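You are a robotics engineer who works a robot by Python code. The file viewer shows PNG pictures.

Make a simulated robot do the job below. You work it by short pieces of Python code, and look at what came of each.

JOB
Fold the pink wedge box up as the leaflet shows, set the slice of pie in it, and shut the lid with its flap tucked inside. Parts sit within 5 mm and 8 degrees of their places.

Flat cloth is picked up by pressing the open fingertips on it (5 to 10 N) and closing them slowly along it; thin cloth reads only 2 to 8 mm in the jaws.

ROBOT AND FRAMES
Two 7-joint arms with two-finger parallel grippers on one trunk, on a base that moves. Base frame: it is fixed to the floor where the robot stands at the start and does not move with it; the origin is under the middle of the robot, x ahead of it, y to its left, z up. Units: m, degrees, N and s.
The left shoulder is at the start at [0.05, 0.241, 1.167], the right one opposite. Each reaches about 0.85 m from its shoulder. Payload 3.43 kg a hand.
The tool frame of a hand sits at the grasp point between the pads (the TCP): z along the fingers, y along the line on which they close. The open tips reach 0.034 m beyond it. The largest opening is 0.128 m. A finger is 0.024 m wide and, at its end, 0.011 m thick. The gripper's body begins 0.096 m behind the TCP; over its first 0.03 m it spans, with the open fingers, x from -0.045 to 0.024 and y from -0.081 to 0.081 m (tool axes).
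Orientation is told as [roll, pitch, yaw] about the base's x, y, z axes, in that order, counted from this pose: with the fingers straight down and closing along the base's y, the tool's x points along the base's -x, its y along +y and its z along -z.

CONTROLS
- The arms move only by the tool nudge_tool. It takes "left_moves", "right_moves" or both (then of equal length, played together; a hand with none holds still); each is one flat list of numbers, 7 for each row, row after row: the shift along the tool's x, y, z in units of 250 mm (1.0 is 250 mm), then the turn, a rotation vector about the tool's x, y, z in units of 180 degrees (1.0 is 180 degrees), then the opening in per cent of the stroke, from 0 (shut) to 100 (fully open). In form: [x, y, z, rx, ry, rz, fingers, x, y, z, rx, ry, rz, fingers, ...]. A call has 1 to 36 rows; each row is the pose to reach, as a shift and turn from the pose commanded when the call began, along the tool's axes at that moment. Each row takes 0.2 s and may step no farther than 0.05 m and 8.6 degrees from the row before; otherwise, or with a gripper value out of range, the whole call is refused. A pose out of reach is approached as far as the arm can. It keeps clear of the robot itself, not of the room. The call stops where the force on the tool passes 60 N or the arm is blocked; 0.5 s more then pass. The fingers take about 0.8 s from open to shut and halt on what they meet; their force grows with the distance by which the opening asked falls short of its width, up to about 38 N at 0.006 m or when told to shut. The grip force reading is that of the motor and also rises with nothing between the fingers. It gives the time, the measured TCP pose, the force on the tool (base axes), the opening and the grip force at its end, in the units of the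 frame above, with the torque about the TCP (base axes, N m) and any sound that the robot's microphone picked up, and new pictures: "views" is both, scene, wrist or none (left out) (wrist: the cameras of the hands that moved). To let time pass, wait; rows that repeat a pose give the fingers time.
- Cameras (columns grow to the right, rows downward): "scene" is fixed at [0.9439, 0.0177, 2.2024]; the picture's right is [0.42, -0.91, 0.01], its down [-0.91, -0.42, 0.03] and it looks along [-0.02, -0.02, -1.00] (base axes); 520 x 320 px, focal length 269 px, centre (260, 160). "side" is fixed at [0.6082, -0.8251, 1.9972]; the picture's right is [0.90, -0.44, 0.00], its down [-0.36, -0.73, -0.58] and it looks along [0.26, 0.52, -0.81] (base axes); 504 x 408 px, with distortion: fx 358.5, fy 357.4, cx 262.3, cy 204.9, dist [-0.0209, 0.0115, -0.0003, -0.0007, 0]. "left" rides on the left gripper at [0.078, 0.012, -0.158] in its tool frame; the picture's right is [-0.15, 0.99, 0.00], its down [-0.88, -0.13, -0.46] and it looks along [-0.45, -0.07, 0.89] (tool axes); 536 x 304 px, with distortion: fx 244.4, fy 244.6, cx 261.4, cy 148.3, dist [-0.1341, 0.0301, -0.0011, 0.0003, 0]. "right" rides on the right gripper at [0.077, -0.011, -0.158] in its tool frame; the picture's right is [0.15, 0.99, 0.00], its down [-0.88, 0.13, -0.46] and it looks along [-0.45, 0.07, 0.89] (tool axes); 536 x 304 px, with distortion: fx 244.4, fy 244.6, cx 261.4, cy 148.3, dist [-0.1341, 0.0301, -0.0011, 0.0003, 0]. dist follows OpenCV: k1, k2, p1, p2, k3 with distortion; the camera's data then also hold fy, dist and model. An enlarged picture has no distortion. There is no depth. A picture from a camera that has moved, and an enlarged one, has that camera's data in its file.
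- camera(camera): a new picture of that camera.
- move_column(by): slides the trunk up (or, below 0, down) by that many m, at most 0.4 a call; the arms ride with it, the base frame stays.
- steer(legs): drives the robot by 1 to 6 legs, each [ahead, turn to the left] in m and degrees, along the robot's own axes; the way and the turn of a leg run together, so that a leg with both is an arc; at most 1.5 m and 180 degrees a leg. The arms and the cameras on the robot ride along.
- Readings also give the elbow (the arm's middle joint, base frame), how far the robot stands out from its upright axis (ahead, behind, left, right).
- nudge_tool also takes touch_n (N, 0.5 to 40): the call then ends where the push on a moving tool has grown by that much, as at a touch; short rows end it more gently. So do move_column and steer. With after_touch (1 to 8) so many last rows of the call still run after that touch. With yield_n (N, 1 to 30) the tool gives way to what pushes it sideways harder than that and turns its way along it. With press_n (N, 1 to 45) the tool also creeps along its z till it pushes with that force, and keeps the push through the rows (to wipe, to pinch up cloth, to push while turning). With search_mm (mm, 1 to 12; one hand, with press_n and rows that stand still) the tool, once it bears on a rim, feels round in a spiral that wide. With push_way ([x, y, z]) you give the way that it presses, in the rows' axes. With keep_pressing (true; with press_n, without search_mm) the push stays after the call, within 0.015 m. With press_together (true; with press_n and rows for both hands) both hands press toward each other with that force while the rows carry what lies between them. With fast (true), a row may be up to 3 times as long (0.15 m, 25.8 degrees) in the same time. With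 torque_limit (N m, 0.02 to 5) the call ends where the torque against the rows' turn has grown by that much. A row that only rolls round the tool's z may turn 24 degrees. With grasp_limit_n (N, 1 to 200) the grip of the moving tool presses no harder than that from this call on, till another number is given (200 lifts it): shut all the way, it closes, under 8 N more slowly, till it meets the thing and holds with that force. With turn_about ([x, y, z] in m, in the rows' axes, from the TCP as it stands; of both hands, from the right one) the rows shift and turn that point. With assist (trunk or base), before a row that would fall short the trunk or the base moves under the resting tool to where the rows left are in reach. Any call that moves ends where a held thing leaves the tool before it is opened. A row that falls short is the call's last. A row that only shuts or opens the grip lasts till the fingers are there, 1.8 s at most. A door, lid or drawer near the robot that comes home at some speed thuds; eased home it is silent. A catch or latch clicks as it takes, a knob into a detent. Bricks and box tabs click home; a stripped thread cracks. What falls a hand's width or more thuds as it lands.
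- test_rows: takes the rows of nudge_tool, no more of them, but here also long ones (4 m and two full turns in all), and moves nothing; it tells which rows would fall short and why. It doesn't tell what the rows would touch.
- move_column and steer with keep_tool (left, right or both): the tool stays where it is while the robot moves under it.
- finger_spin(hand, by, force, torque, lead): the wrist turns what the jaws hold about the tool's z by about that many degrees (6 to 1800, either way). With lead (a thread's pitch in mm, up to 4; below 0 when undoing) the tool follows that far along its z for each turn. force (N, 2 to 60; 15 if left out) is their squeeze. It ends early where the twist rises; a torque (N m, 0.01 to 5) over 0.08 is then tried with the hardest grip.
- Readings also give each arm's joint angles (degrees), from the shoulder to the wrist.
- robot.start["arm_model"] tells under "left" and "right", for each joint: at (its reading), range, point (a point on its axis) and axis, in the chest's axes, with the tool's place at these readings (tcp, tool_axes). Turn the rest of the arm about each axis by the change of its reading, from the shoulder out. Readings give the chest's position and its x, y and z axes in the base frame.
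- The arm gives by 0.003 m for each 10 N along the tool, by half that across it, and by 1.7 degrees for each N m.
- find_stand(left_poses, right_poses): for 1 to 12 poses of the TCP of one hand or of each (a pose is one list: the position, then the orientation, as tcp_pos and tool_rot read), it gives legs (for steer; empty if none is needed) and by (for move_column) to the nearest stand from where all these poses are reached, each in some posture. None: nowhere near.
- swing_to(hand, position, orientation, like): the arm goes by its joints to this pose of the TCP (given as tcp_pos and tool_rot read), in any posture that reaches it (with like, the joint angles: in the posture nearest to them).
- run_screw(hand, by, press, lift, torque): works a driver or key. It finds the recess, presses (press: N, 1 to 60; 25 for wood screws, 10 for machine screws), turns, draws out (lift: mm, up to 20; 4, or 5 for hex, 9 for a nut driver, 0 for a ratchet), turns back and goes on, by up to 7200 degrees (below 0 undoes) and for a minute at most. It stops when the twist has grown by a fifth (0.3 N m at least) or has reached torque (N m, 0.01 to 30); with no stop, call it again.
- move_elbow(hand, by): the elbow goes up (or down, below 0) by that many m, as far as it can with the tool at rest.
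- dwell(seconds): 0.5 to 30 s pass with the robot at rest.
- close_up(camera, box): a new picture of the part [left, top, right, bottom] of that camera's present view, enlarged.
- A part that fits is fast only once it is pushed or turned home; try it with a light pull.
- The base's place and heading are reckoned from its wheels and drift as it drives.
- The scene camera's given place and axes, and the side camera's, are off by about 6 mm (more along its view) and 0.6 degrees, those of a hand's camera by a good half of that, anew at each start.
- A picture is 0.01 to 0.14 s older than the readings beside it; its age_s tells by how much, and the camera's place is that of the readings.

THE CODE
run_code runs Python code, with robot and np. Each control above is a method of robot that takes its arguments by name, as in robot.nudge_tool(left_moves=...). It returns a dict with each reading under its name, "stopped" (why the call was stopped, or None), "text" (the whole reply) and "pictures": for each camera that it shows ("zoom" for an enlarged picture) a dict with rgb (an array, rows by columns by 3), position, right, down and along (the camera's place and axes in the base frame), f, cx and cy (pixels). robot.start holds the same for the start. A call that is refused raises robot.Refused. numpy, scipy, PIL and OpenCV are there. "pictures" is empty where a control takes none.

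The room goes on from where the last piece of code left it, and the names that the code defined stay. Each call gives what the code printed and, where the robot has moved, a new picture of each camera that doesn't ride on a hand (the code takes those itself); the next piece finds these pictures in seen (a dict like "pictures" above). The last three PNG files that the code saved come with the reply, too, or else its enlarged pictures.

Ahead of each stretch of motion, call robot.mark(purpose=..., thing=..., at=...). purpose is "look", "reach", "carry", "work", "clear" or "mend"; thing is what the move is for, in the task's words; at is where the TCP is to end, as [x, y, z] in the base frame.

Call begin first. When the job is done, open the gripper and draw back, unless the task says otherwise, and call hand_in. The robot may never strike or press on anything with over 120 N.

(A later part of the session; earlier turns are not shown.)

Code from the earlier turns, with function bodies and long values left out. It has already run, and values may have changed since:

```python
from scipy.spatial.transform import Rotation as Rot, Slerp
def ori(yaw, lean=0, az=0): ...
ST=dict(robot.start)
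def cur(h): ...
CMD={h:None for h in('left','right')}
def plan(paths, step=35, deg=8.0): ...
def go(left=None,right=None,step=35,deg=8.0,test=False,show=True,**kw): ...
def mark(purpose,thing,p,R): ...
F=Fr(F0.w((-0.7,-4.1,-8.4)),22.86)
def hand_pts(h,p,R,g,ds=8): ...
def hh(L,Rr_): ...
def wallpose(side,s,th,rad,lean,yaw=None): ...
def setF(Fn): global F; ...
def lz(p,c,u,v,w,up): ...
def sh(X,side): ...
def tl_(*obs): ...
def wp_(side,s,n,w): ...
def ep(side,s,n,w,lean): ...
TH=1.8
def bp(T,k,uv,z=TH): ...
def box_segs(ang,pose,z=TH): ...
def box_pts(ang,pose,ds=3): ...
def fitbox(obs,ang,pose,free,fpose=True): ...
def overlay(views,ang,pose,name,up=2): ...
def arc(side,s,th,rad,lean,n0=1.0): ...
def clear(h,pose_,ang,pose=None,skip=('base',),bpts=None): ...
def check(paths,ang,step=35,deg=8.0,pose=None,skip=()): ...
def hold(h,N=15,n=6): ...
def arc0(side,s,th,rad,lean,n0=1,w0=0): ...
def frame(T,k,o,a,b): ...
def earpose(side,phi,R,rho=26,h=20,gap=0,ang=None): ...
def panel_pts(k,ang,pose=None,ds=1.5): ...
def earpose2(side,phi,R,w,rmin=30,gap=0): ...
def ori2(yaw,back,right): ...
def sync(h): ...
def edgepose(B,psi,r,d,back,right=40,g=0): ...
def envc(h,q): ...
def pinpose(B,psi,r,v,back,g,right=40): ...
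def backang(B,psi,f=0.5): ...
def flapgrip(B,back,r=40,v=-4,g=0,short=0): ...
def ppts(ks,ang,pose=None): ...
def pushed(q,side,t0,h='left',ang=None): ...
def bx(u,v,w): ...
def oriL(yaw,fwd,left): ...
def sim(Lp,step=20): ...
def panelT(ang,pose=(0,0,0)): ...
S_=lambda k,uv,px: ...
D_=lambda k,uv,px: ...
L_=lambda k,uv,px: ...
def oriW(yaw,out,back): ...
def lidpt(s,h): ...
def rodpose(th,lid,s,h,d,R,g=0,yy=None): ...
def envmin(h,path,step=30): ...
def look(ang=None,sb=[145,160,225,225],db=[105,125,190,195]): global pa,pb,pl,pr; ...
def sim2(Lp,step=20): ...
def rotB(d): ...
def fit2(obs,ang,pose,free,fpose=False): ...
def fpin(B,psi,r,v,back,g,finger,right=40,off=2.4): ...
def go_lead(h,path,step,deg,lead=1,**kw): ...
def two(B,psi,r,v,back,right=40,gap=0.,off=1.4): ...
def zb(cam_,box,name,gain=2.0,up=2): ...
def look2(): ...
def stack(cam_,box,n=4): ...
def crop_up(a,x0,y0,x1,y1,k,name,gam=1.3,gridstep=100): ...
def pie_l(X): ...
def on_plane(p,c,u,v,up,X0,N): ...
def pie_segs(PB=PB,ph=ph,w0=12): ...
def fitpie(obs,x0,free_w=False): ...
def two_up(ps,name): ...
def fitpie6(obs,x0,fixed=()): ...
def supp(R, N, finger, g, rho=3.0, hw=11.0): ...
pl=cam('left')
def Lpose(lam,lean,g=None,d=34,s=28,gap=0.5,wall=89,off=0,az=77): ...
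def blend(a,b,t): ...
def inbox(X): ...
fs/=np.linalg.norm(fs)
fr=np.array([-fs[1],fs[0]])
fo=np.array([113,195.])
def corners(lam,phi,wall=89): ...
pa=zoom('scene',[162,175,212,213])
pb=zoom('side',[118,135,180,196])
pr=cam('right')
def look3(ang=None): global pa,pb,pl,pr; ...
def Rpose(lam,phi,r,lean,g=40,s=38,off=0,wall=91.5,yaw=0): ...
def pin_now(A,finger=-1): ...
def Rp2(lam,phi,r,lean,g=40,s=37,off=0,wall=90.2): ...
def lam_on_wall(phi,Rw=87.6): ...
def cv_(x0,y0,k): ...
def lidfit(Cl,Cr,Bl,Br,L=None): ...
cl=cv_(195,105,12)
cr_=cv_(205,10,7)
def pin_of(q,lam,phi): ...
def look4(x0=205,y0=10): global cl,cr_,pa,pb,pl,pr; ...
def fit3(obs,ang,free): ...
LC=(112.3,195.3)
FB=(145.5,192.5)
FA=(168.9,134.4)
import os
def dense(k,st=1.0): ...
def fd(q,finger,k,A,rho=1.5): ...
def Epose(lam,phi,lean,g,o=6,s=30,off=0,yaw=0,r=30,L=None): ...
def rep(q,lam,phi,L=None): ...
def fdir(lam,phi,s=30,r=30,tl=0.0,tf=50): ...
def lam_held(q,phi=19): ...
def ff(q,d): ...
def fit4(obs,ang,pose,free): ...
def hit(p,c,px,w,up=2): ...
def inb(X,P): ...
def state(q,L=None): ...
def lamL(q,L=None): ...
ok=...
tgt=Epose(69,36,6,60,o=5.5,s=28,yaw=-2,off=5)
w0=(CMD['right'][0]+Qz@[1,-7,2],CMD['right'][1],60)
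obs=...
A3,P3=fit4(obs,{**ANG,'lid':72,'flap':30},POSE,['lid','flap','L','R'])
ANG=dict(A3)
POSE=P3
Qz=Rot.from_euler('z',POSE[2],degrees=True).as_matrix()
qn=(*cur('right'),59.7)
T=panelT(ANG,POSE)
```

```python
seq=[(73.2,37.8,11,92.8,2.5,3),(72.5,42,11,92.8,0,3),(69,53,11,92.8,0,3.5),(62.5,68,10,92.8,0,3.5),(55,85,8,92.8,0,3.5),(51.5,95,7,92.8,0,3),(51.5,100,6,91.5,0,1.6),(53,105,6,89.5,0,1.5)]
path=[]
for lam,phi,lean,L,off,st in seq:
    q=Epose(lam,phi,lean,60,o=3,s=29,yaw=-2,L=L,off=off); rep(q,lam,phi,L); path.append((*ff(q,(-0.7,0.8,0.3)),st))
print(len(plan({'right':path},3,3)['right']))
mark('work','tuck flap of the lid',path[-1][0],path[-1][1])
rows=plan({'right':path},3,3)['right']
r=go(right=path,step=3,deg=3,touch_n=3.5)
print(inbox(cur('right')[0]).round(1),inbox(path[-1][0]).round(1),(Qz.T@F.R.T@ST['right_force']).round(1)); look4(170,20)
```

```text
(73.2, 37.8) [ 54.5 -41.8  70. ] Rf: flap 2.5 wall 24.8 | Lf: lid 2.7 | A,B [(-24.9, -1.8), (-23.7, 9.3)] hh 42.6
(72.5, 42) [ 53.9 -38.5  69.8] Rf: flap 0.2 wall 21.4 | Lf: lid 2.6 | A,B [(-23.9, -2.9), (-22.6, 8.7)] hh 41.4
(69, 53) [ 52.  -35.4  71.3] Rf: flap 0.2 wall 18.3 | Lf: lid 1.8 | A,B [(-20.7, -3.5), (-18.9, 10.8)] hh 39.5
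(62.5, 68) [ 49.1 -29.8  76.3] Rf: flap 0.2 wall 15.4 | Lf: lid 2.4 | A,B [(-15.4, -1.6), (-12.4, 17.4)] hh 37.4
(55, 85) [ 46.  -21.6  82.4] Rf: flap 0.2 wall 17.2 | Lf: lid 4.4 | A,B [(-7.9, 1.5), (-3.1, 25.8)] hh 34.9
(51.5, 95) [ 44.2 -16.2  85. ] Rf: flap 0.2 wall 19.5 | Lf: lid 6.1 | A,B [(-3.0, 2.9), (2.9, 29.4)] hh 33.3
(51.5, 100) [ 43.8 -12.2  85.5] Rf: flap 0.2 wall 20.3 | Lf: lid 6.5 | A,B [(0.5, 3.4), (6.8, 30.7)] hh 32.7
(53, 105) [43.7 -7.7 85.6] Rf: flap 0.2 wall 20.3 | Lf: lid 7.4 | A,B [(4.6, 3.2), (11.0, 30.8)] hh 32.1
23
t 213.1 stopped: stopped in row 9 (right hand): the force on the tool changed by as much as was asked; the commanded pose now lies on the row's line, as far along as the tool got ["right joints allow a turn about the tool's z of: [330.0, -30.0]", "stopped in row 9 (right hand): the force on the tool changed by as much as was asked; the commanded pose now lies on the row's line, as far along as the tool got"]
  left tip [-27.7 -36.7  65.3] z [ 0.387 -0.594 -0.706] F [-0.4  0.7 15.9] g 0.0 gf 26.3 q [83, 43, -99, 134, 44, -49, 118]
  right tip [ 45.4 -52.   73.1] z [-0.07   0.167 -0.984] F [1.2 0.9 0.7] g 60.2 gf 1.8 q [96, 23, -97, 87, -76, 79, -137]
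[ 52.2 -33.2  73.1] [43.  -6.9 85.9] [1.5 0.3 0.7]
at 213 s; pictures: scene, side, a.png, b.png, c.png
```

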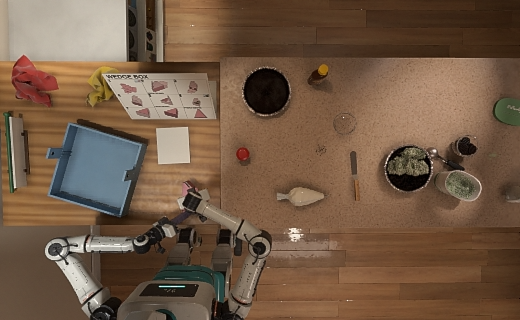

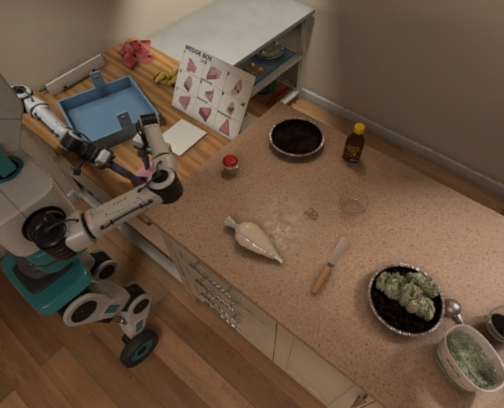

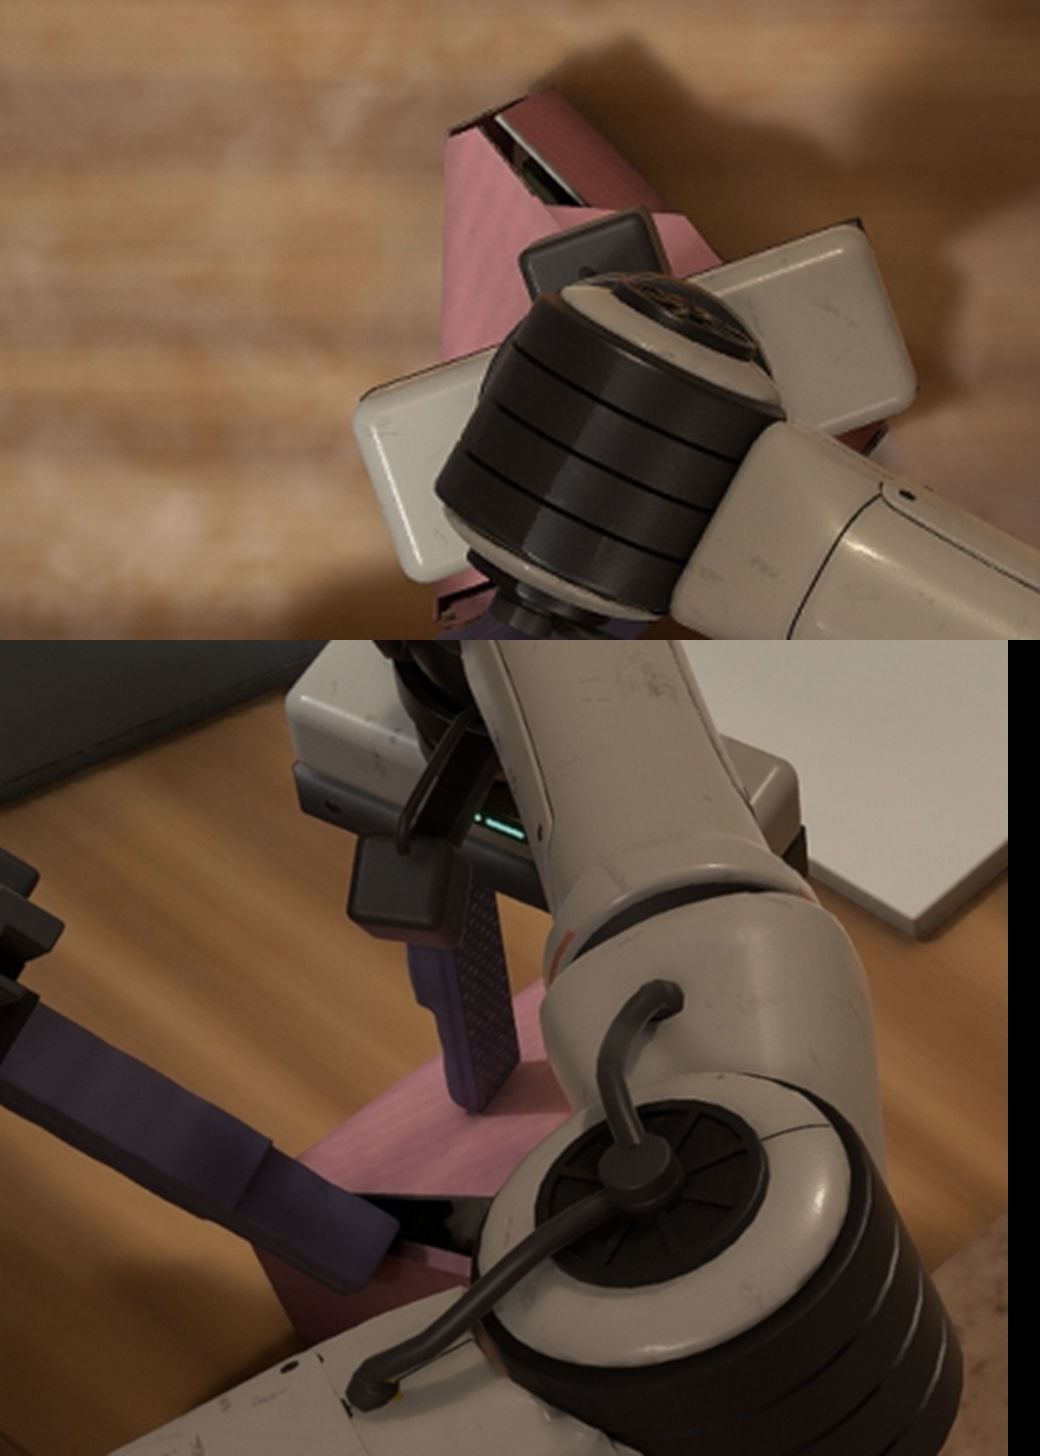

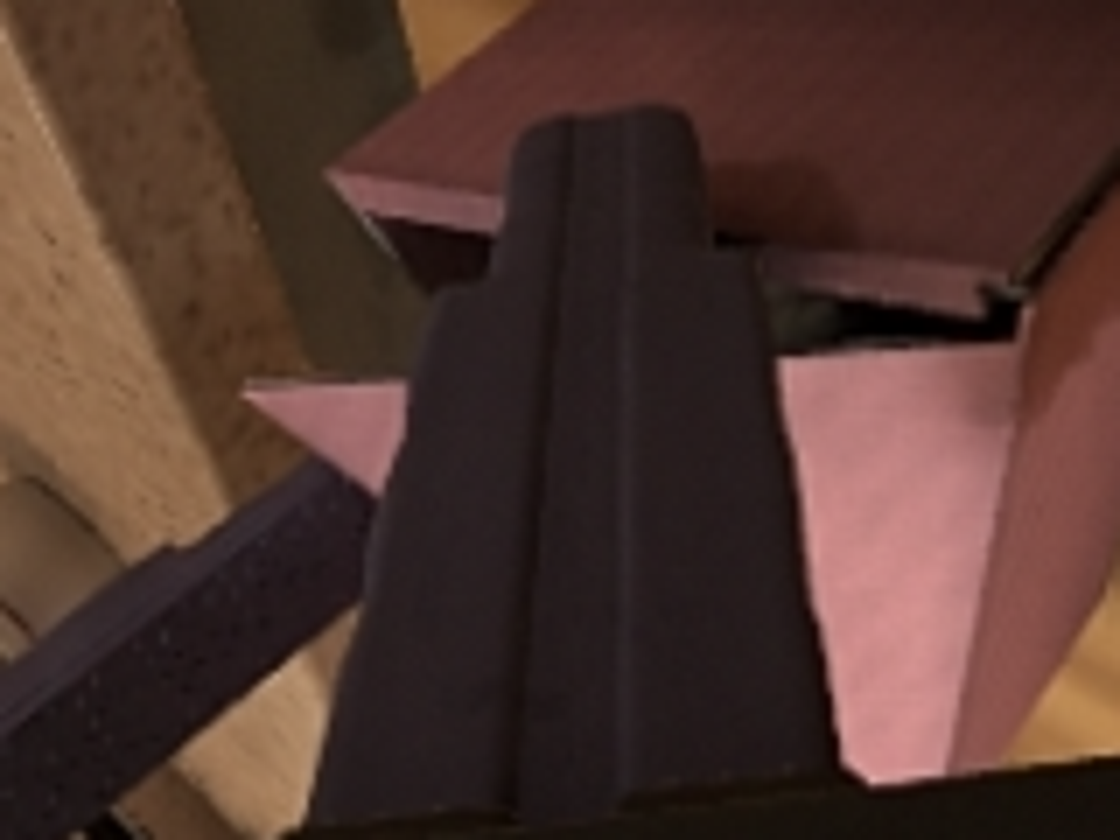

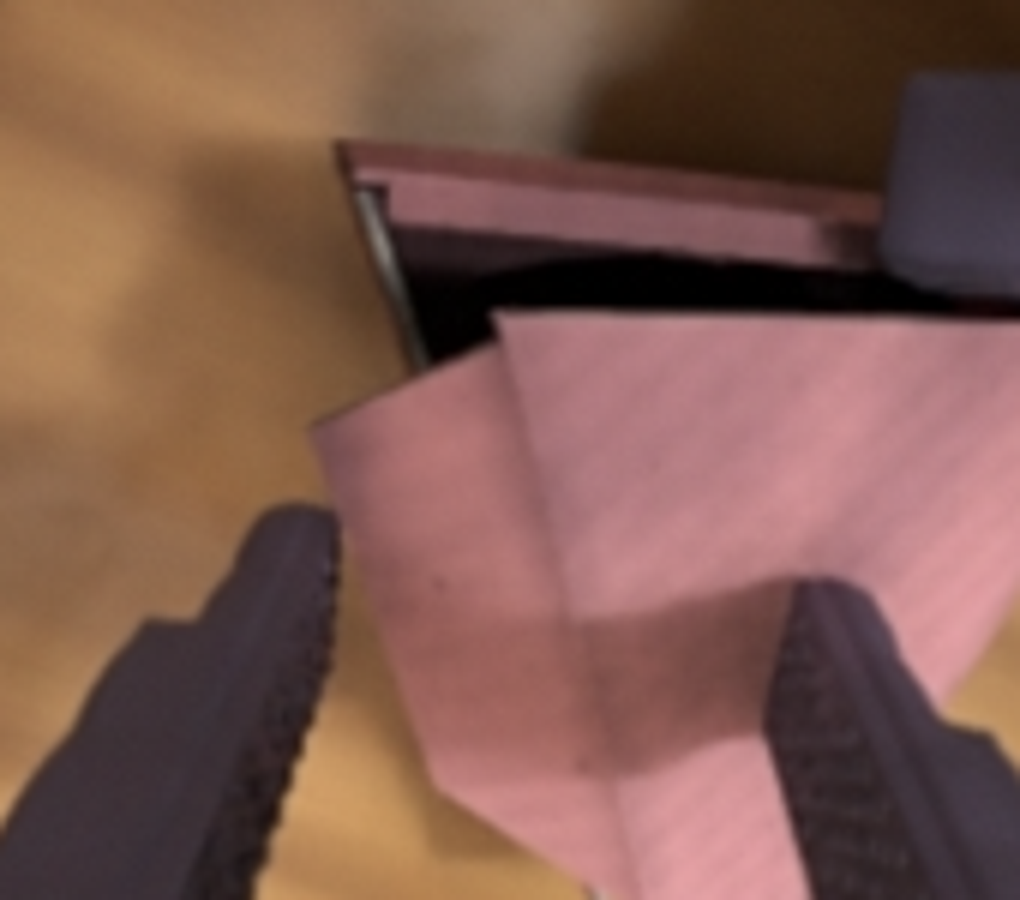

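```python
obs=[(pl,'left','lid',LC,0,cl(241,396)),(pa,'scene','flap',FA,0,(683,214)),
     (pr,'right','lid',LC,0,cr_(492,313)),(pr,'right','flap',FB,0,cr_(310,430)),(pr,'right','flap',FA,0,cr_(436,785)),
     (pa,'scene','R',(154.4,-64.7),0.9,(497,116)),(pa,'scene','L',(154.2,64.2),0,(446,134)),(pa,'scene','base',(130,-7),0,(553,86)),(pa,'scene','base',(0,-62),0,(886,428)),
     (pr,'right','R',(24.4,-119.7),0.9,cr_(362,196)),(pr,'right','base',(0,-62),0,cr_(337,150)),(pl,'left','L',(24.2,119.2),0,cl(1030,305))]
A3,P3=fit4(obs,{**ANG,'lid':72,'flap':50},POSE,['lid','flap','L','R'])
ANG=dict(A3); POSE=P3; Qz=Rot.from_euler('z',POSE[2],degrees=True).as_matrix()
qn=(*cur('right'),60.2); rep(qn,round(ANG['lid'],1),round(ANG['flap'],1))
T=panelT(ANG,POSE); print([(s,((bp(T,'flap',fo+fs*s+fr*30,0)-qn[0])@qn[1]).round(1)) for s in(25,28,31)])
print([inbox(rows[i][0]).round(1) for i in(6,7,8)])
for lam,phi,lean in[(66,68,10),(59,84,9),(54.5,96,8),(53.5,103,7)]:
    q=Epose(lam,phi,lean,60,o=4,s=28,yaw=-2); rep(q,lam,phi)
```

```text
[-16.6 -42.1  23. ] {'lid': 72.2, 'flap': 51.9, 'L': 89.5, 'R': 90.2} [1.4 1.3 1.6 0.8 0.8 0.2 0.4 1.6 0.5 0.6 0.4 1.1]
(np.float64(72.2), np.float64(51.9)) [ 53.2 -33.4  73.1] Rf: flap 0.7 wall 18.0 | Lf: lid 2.8 | A,B [(-18.9, -2.9), (-17.2, 11.5)] hh 41.2
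[(25, array([ 14.4, -30.8,  -5.1])), (28, array([ 11.8, -29.7,  -4.2])), (31, array([  9.1, -28.7,  -3.3]))]
[array([ 51.3, -32.9,  73.2]), array([ 50.4, -31. ,  74.9]), array([ 49.5, -29.1,  76.6])]
(66, 68) [ 49.6 -26.7  75.3] Rf: flap 0.2 wall 13.1 | Lf: lid 1.4 | A,B [(-13.2, -1.8), (-10.3, 17.1)] hh 37.4
(59, 84) [ 46.6 -19.   81.5] Rf: flap 0.2 wall 15.5 | Lf: lid 4.0 | A,B [(-6.3, 1.1), (-1.7, 24.9)] hh 35.3
(54.5, 96) [ 44.5 -12.4  85.3] Rf: flap 0.2 wall 18.7 | Lf: lid 6.4 | A,B [(-0.4, 3.1), (5.4, 29.8)] hh 33.5
(53.5, 103) [43.2 -8.9 85.1] Rf: flap 0.2 wall 19.1 | Lf: lid 6.9 | A,B [(3.2, 3.0), (9.3, 30.3)] hh 31.6
at 213 s; pictures: none, as the robot has not moved
```

```python
CMD['right']=blend(rows[6],rows[7],0.6)[:2]
seq=[(66,68,10,3.5),(59,84,9,3.5),(54.5,96,8,3),(53.5,104,7,1.5)]
path=[(*ff(Epose(lam,phi,lean,60,o=2.5,s=28,yaw=-2),(-1.5,1.5,0.5)),st) for lam,phi,lean,st in seq]
mark('work','tuck flap of the lid',path[-1][0],path[-1][1])
rows=plan({'right':path},3,3)['right']; print(len(rows))
r=go(right=path,step=3,deg=3,touch_n=4.5)
print(inbox(cur('right')[0]).round(1),inbox(path[-1][0]).round(1),(Qz.T@F.R.T@ST['right_force']).round(1)); look4(170,20)
```

```text
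14
t 214.3 stopped: stopped in row 3 (right hand): the force on the tool changed by as much as was asked; the commanded pose now lies on the row's line, as far along as the tool got ["right joints allow a turn about the tool's z of: [330.0, -30.0]", "stopped in row 3 (right hand): the force on the tool changed by as much as was asked; the commanded pose now lies on the row's line, as far along as the tool got"]
  left tip [-27.5 -36.7  65.3] z [ 0.387 -0.594 -0.706] F [-0.8 -0.8 14.6] g 0.0 gf 26.1 q [83, 43, -99, 134, 44, -49, 118]
  right tip [ 42.3 -50.4  74.6] z [-0.059  0.158 -0.986] F [ 1.1 -0.   1. ] g 60.3 gf 1.4 q [97, 22, -97, 88, -76, 79, -136]
[ 51.  -30.7  74.6] [41.5 -7.1 86.9] [ 1.  -0.4  1. ]
at 214 s; pictures: scene, side, a.png, b.png, c.png
```

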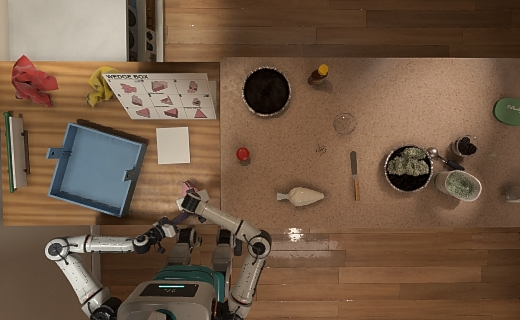

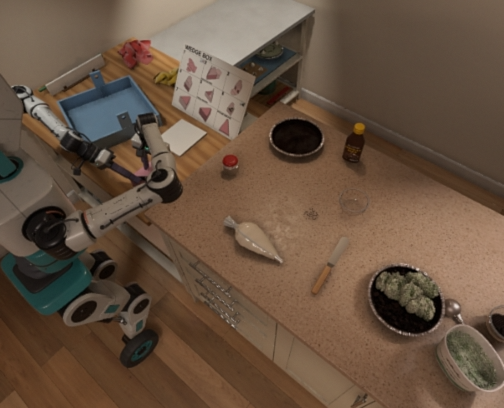

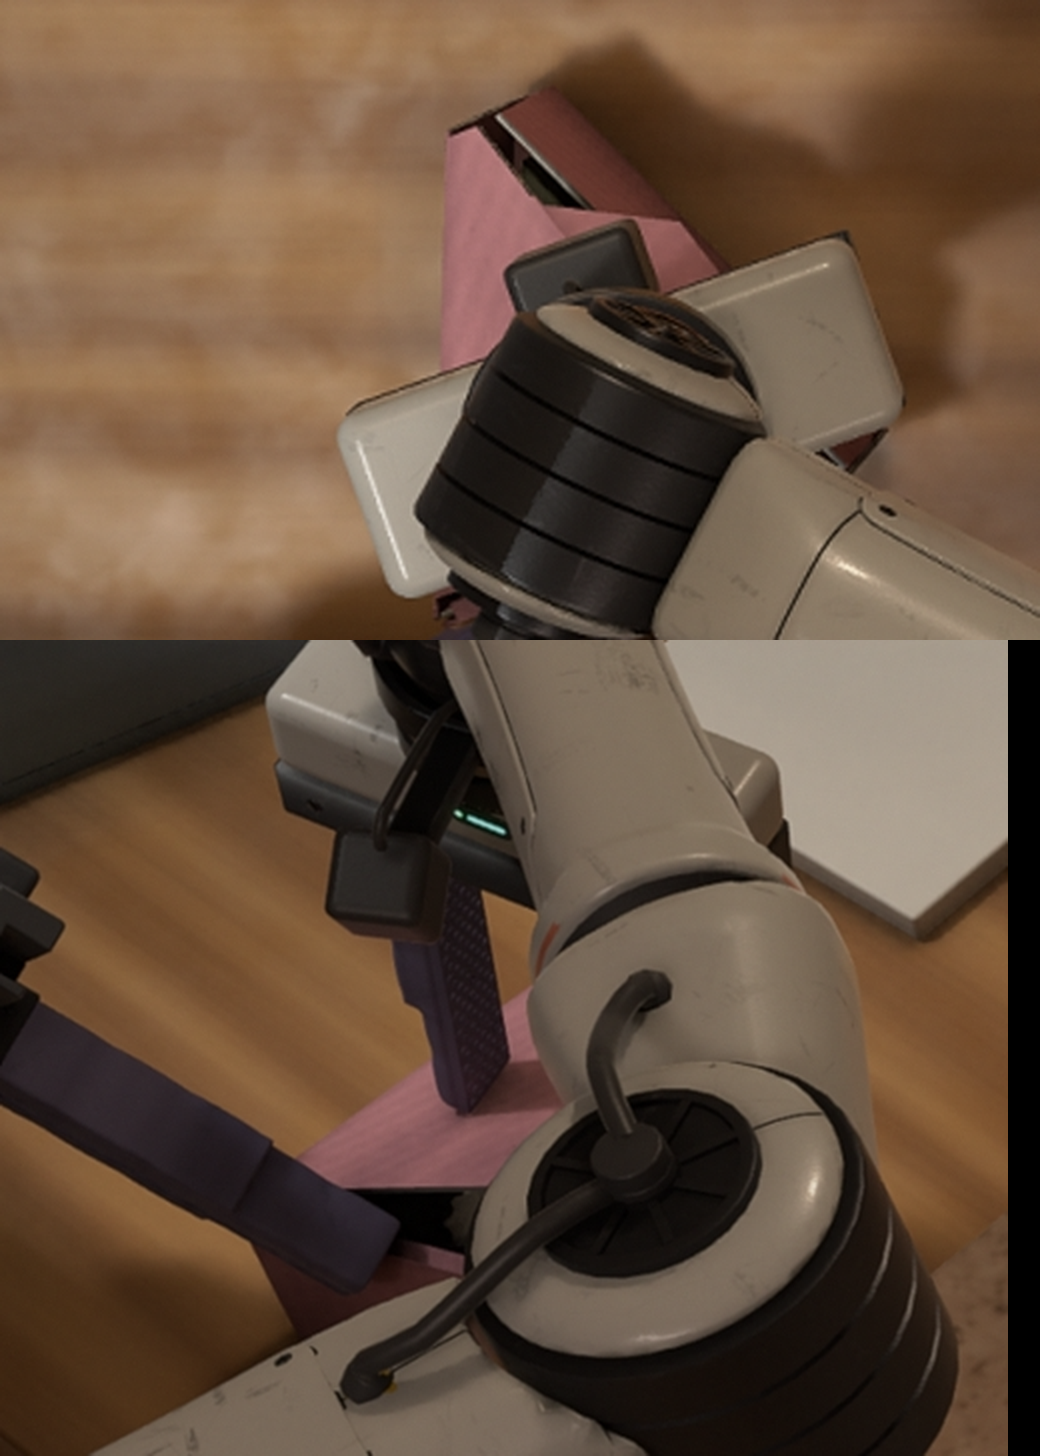

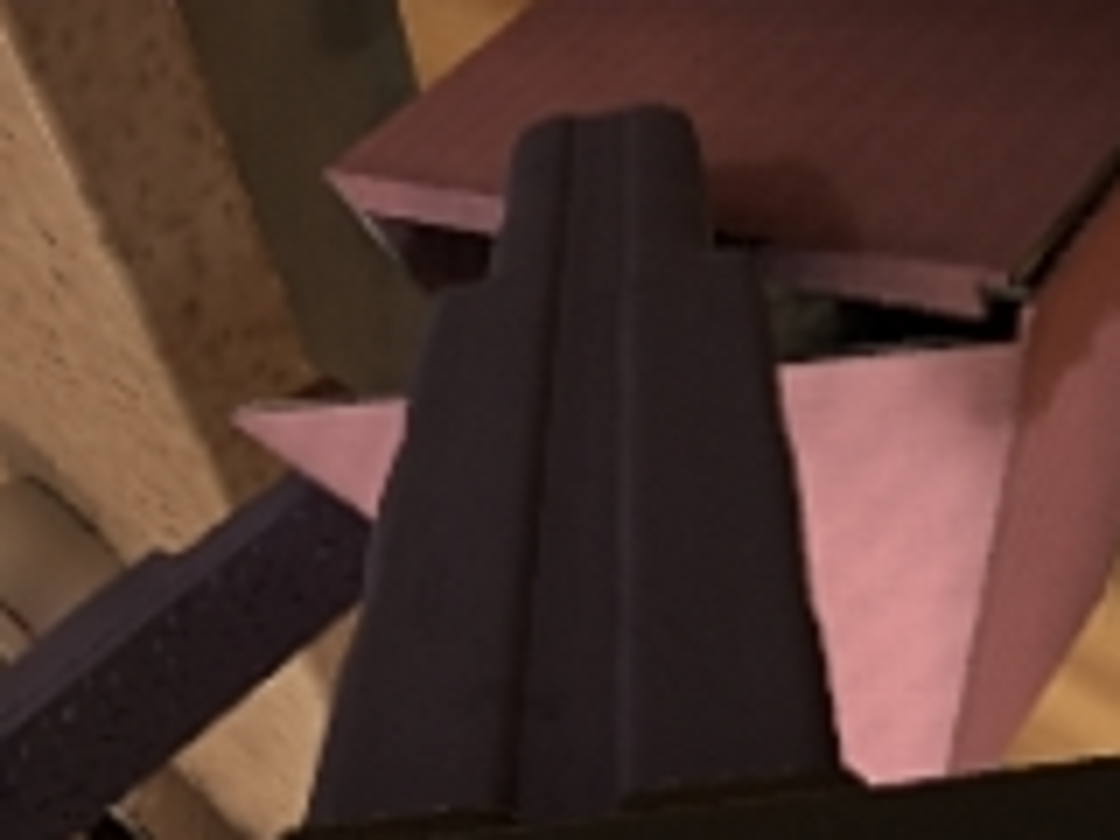

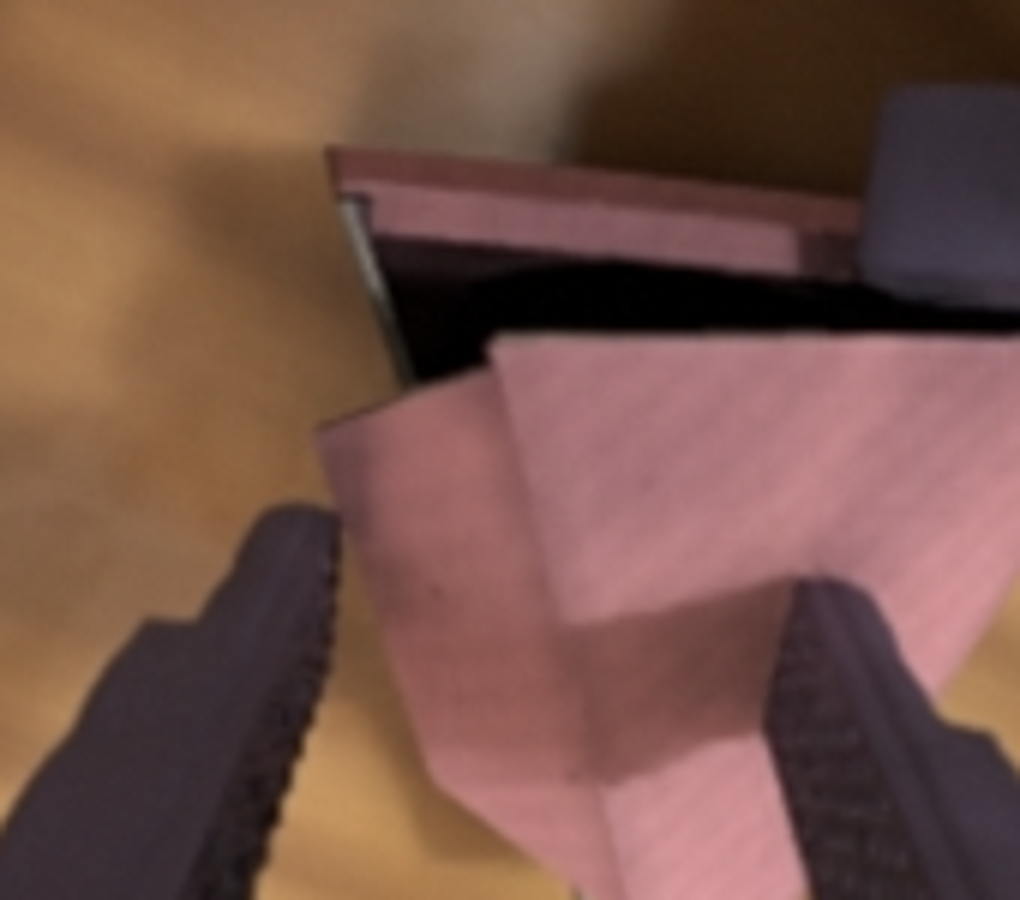

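```python
print([inbox(rows[i][0]).round(1) for i in(0,1,2)])
CMD['right']=blend(rows[0],rows[1],0.5)[:2]
seq=[(67,64,14.5,3.5),(59,84,14,3.5),(54.5,96,12,2.5),(53.5,104,11,1.5)]
path=[]
for lam,phi,lean,st in seq:
    q=Epose(lam,phi,lean,60,o=2.5,s=27.5,yaw=-2); rep(q,lam,phi); path.append((*ff(q,(-1.5,2,0.5)),st))
mark('work','tuck flap of the lid',path[-1][0],path[-1][1])
rows=plan({'right':path},3,2.5)['right']; print(len(rows))
r=go(right=path,step=3,deg=2.5,touch_n=7.5)
print(inbox(cur('right')[0]).round(1),inbox(path[-1][0]).round(1),(Qz.T@F.R.T@ST['right_force']).round(1)); look4(170,20)
```

```text
[array([ 49.9, -29.7,  75.3]), array([ 49. , -27.6,  76.3]), array([ 48.1, -25.5,  77.3])]
(67, 64) [ 50.  -28.7  79. ] Rf: flap 0.2 wall 15.2 | Lf: lid 6.7 | A,B [(-14.8, -1.5), (-12.1, 16.7)] hh 39.6
(59, 84) [ 46.2 -19.5  85.8] Rf: flap 0.2 wall 16.9 | Lf: lid 9.2 | A,B [(-6.3, 1.1), (-1.7, 24.9)] hh 36.8
(54.5, 96) [ 44.1 -12.8  89.1] Rf: flap 0.2 wall 19.8 | Lf: lid 10.6 | A,B [(-0.4, 3.1), (5.4, 29.8)] hh 34.6
(53.5, 104) [42.6 -8.8 88.8] Rf: flap 0.2 wall 20.1 | Lf: lid 11.1 | A,B [(3.7, 2.8), (9.8, 30.2)] hh 32.5
14
t 217.4 stopped: None ["right joints allow a turn about the tool's z of: [330.0, -40.0]"]
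  left tip [-27.4 -36.6  65.3] z [ 0.388 -0.593 -0.705] F [-0.9  0.  15.3] g 0.0 gf 26.2 q [83, 43, -99, 134, 44, -49, 118]
  right tip [ 25.7 -32.1  88.2] z [-0.069  0.165 -0.984] F [ 1.  -0.3  1.9] g 60.0 gf 1.1 q [98, 21, -96, 90, -75, 80, -133]
[42.9 -7.3 88.2] [41.1 -6.8 89.3] [ 0.8 -0.6  1.9]
at 217 s; pictures: scene, side, a.png, b.png, c.png
```

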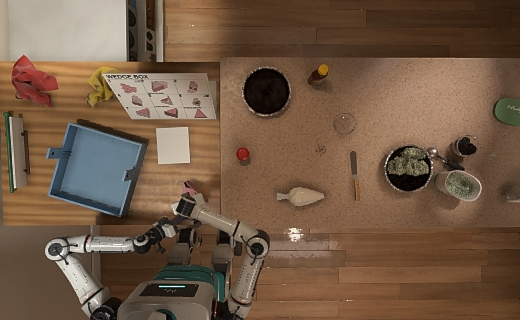

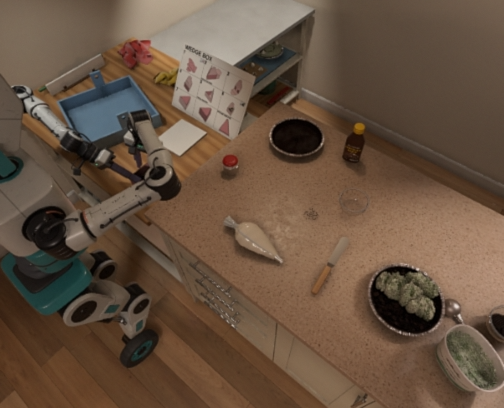

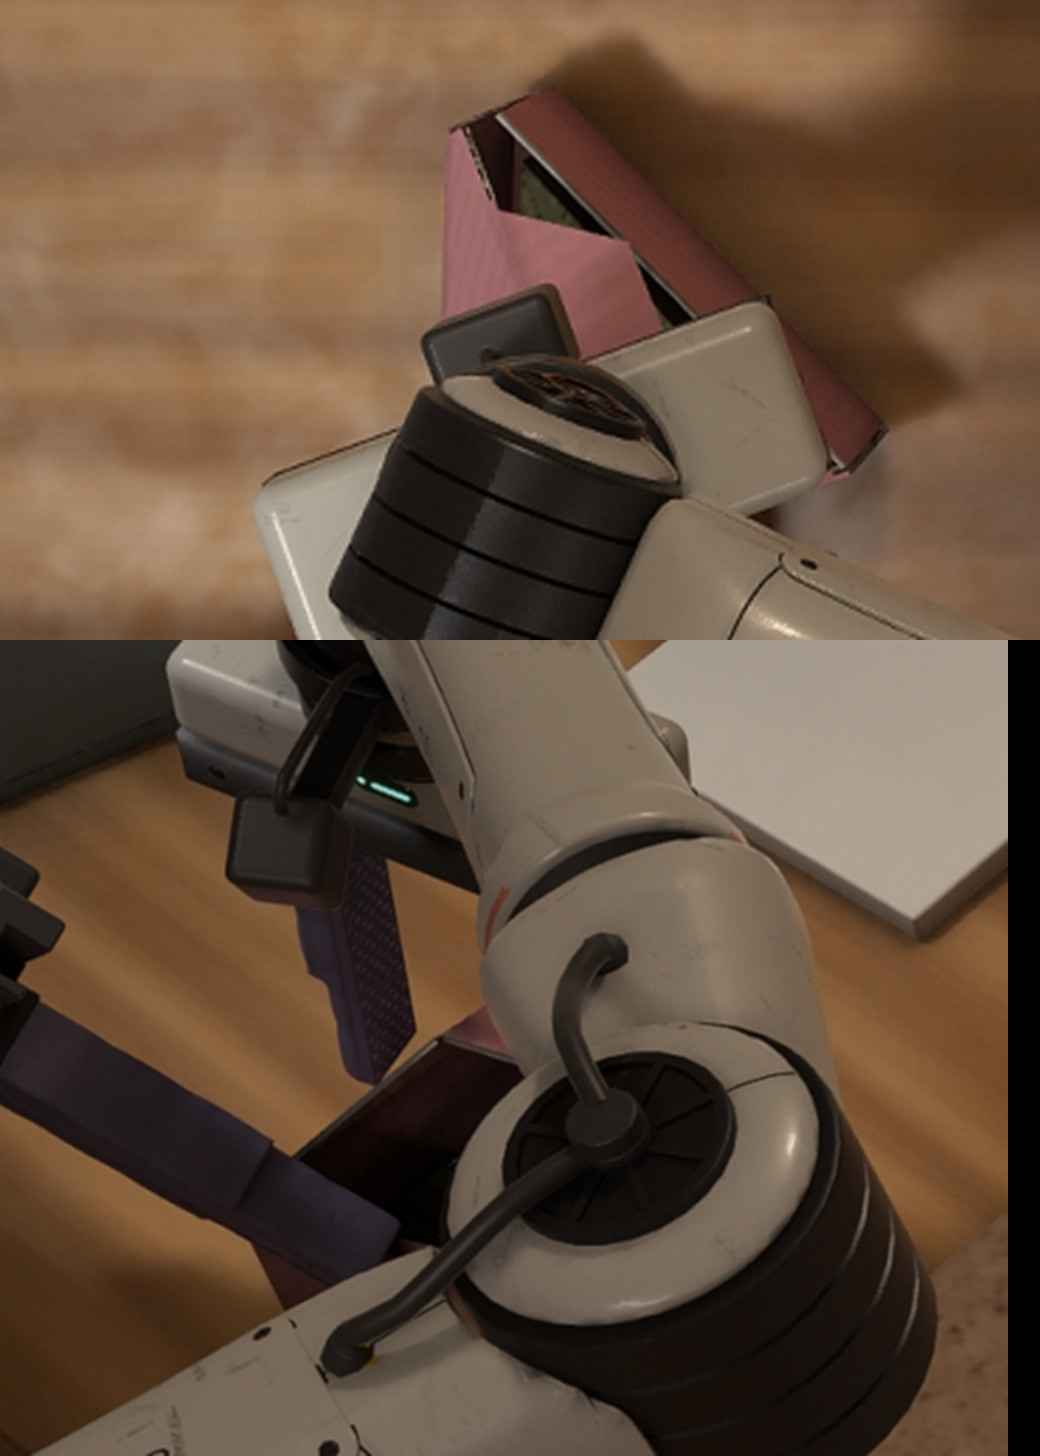

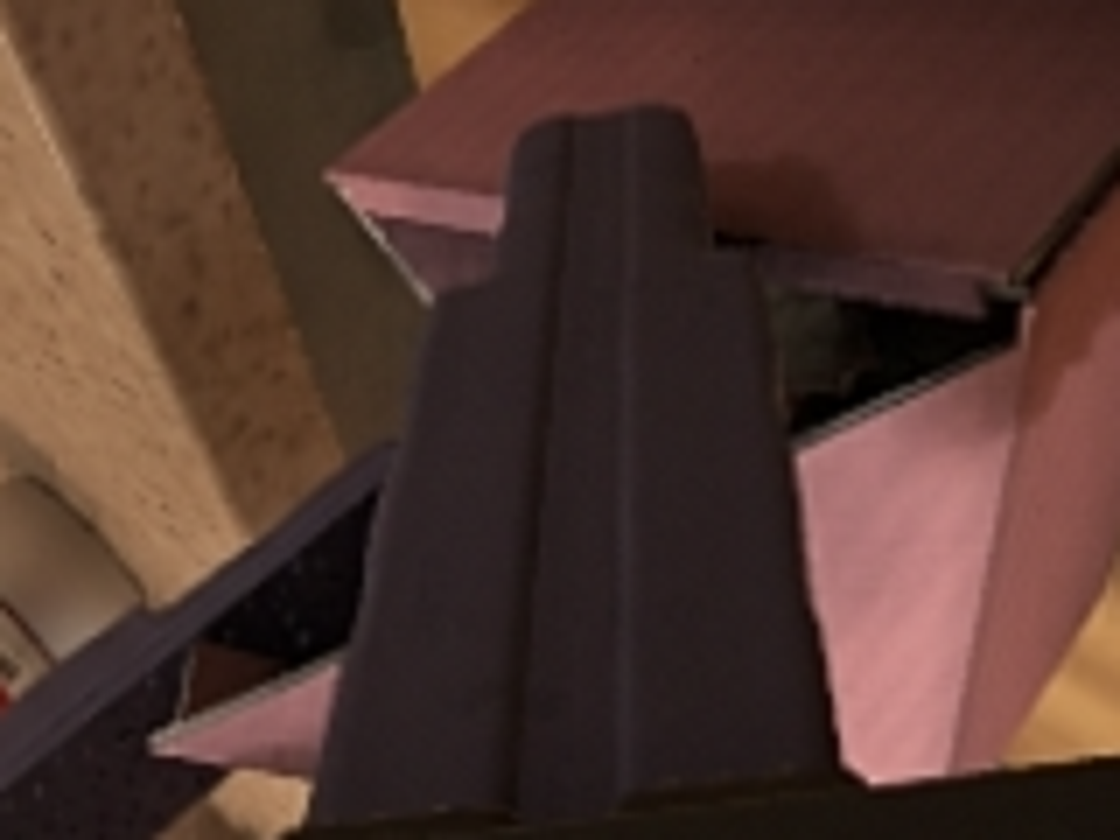

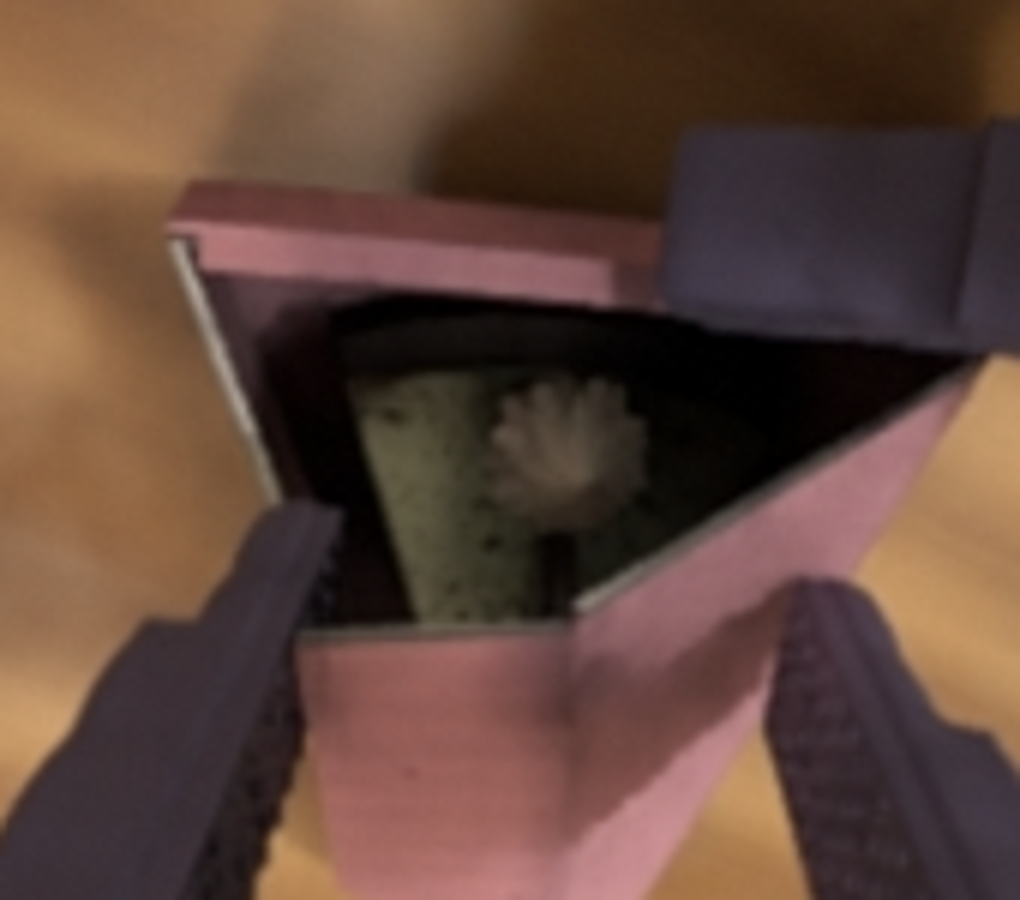

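```python
obs=[(pl,'left','lid',LC,0,cl(150,752)),(pl,'left','flap',FB,TH,cl(195,643)),(pa,'scene','flap',FA,0,(627,241)),(pb,'side','lid',LC,0,(441,1036-640)),
     (pr,'right','lid',LC,0,cr_(576,615)),(pr,'right','flap',FB,0,cr_(301,648)),
     (pa,'scene','R',(154.4,-64.7),0.9,(497,116)),(pa,'scene','L',(154.2,64.2),0,(446,133)),(pa,'scene','base',(130,-7),0,(553,86)),(pa,'scene','base',(0,-62),0,(886,429)),(pa,'scene','R',(24.4,-119.7),0.9,(842,468)),
     (pr,'right','R',(24.4,-119.7),0.9,cr_(178,245)),(pr,'right','base',(0,-62),0,cr_(192,190)),(pl,'left','L',(24.2,119.2),0,cl(1032,305))]
A3,P3=fit4(obs,{**ANG,'lid':42,'flap':65},POSE,['lid','flap','L','R'])
ANG=dict(A3); POSE=P3; Qz=Rot.from_euler('z',POSE[2],degrees=True).as_matrix()
qn=(*cur('right'),60); rep(qn,round(ANG['lid'],1),round(ANG['flap'],1))
T=panelT(ANG,POSE); print([(s,((bp(T,'flap',fo+fs*s+fr*30,0)-qn[0])@qn[1]).round(1)) for s in(15,20,25)])
def Fpose(lam,phi,gap,o,g=52,s=22,off=0,yaw=-2):
    lo,hi=-15,35
    for _ in range(9):
        m=(lo+hi)/2; q=Epose(lam,phi,m,g,o=o,s=s,off=off,yaw=yaw)
        T=panelT({**ANG,'lid':lam},POSE); c=min((T['lid'][1]-q[0]-q[1]@[x,g/2+y,-2.5])@T['lid'][0][:,2] for x in(-11.5,11.5) for y in(0.3,9))
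        lo,hi=(m,hi) if c<gap else (lo,m)
    return q,round(m,1)
for lam,phi,gap,o,off in[(75,37,2,2.5,4),(75,37,2,2.5,0),(70,52,2.5,3,0),(64,68,3,3.5,0),(58,84,3.3,4,0),(54,96,3.5,4,0),(53,104,3.5,4,0),(58,104,2.5,4,0),(63,104,2,4,0),(65,104,2,4,0)]:
    q,m=Fpose(lam,phi,gap,o,off=off); print(m,end=' '); rep(q,lam,phi)
tgt,_=Fpose(75,37,2,2.5,off=4)
w0=(bx(46,-30,99),Qz@ori(-2,11,-90),56)
for q in plan({'right':[w0,tgt]},7,3.5)['right']:
    l=max((lamL(q) or 0)+2,38); rep(q,l,36)
```

```text
[-16.5 -41.6  22.8] {'lid': 40.3, 'flap': 63.5, 'L': 89.5, 'R': 90.7} [1.7 1.4 1.5 1.2 1.6 0.9 0.4 0.5 1.3 0.7 0.9 0.7 0.5 1. ]
(np.float64(40.3), np.float64(63.5)) [42.7 -7.6 88.2] Rf: flap -1.0 wall 20.0 | Lf: lid 1.7 | A,B [(-11.3, 27.9), (-0.4, 62.4)] hh 32.4
[(15, array([  7.8, -31. , -43.7])), (20, array([  3.8, -30.6, -40.9])), (25, array([ -0.3, -30.2, -38. ]))]
13.4 (75, 37) [ 49.6 -46.5  74.8] Rf: flap 4.0 wall 25.5 | Lf: lid 2.5 | A,B [(-23.5, 0.4), (-22.3, 12.6)] hh 40.2
11.1 (75, 37) [ 49.7 -42.6  74.6] Rf: flap 0.3 wall 22.6 | Lf: lid 2.4 | A,B [(-23.5, 0.4), (-22.3, 12.6)] hh 39.1
14.8 (70, 52) [ 47.3 -38.4  78.4] Rf: flap 0.2 wall 19.2 | Lf: lid 3.1 | A,B [(-19.5, -0.4), (-17.5, 15.6)] hh 37.8
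16.2 (64, 68) [ 44.3 -32.2  83.2] Rf: flap 0.2 wall 17.3 | Lf: lid 3.5 | A,B [(-13.8, 0.4), (-10.6, 20.7)] hh 35.9
15.0 (58, 84) [ 41.4 -24.3  87.5] Rf: flap 0.2 wall 18.8 | Lf: lid 3.9 | A,B [(-6.8, 2.1), (-2.2, 26.6)] hh 33.2
11.9 (54, 96) [ 39.3 -17.7  89.7] Rf: flap 0.2 wall 21.4 | Lf: lid 4.1 | A,B [(-0.9, 3.6), (4.8, 30.6)] hh 30.6
9.9 (53, 104) [ 37.7 -13.7  89.1] Rf: flap 0.2 wall 21.8 | Lf: lid 4.0 | A,B [(3.2, 3.3), (9.2, 30.9)] hh 28.4
13.0 (58, 104) [ 36.9 -15.5  83.1] Rf: flap 0.2 wall 13.9 | Lf: lid 3.0 | A,B [(3.1, -1.4), (7.6, 23.0)] hh 26.8
16.9 (63, 104) [ 36.3 -16.9  77.2] Rf: flap 0.2 wall 5.7 | Lf: lid 2.5 | A,B [(3.4, -6.1), (6.5, 15.0)] hh 25.4
18.9 (65, 104) [ 36.2 -17.3  75. ] Rf: flap 0.2 wall 2.4 | Lf: lid 2.6 | A,B [(3.6, -8.0), (6.2, 11.8)] hh 25.1
(42.0, 36) [ 42.1 -12.7  91.7] Rf: flap 2.4 wall 23.2 | Lf: lid 1.3 | A,B [(-16.0, 38.2), (-5.6, 71.6)] hh 33.4
(45.0, 36) [ 43.4 -18.5  94.1] Rf: flap 2.8 wall 26.5 | Lf: lid 1.7 | A,B [(-17.3, 35.1), (-8.1, 67.0)] hh 35.7
(47.0, 36) [ 44.7 -24.2  96.6] Rf: flap 4.8 wall 30.1 | Lf: lid 1.7 | A,B [(-18.1, 33.0), (-9.7, 63.8)] hh 38.1
(49.0, 36) [ 46. -30.  99.] Rf: flap 6.8 wall 33.8 | Lf: lid 2.0 | A,B [(-18.9, 30.9), (-11.2, 60.6)] hh 41.1
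(54.0, 36) [ 46.7 -33.3  94.2] Rf: flap 4.8 wall 30.3 | Lf: lid 1.9 | A,B [(-20.5, 25.5), (-14.5, 52.1)] hh 40.7
(59.0, 36) [ 47.4 -36.6  89.3] Rf: flap 3.8 wall 27.4 | Lf: lid 1.7 | A,B [(-21.9, 19.8), (-17.3, 43.3)] hh 40.5
(64.5, 36) [ 48.1 -39.9  84.5] Rf: flap 3.0 wall 25.6 | Lf: lid 2.0 | A,B [(-22.9, 13.4), (-19.8, 33.2)] hh 40.3
(69.5, 36) [ 48.8 -43.2  79.6] Rf: flap 3.3 wall 24.9 | Lf: lid 1.9 | A,B [(-23.5, 7.5), (-21.4, 23.7)] hh 39.9
(74.5, 36) [ 49.6 -46.5  74.8] Rf: flap 4.2 wall 25.5 | Lf: lid 2.0 | A,B [(-23.7, 1.5), (-22.4, 14.0)] hh 40.2
at 217 s; pictures: none, as the robot has not moved
```

```python
tgt=ff(Fpose(74,37,2,3.5,off=3.5)[0],(-1,0,0.5))
mark('mend','tuck flap of the lid',tgt[0],tgt[1])
r=go(right=[(bx(43,-18,94),Qz@ori(-2,11,-90),60),(bx(46,-31,99),Qz@ori(-2,11.5,-90),52),tgt],step=6.5,deg=3.5)
print(inbox(cur('right')[0]).round(1),inbox(tgt[0]).round(1),(Qz.T@F.R.T@ST['right_force']).round(1)); look4(170,20); os.remove('a.png')
```

```text
t 219.7 stopped: None ["right joints allow a turn about the tool's z of: [340.0, -30.0]"]
  left tip [-27.  -36.5  65.3] z [ 0.388 -0.593 -0.705] F [ 0.1  0.4 15.6] g 0.0 gf 25.6 q [83, 43, -99, 134, 44, -49, 118]
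  right tip [ 46.6 -65.4  74.8] z [-0.085  0.196 -0.977] F [-0.4 -0.   0. ] g 52.9 gf 0.0 q [95, 26, -95, 87, -75, 80, -140]
[ 49.  -46.4  74.8] [ 48.7 -45.6  76.2] [-0.4  0.1  0. ]
at 220 s; pictures: scene, side, b.png, c.png
```

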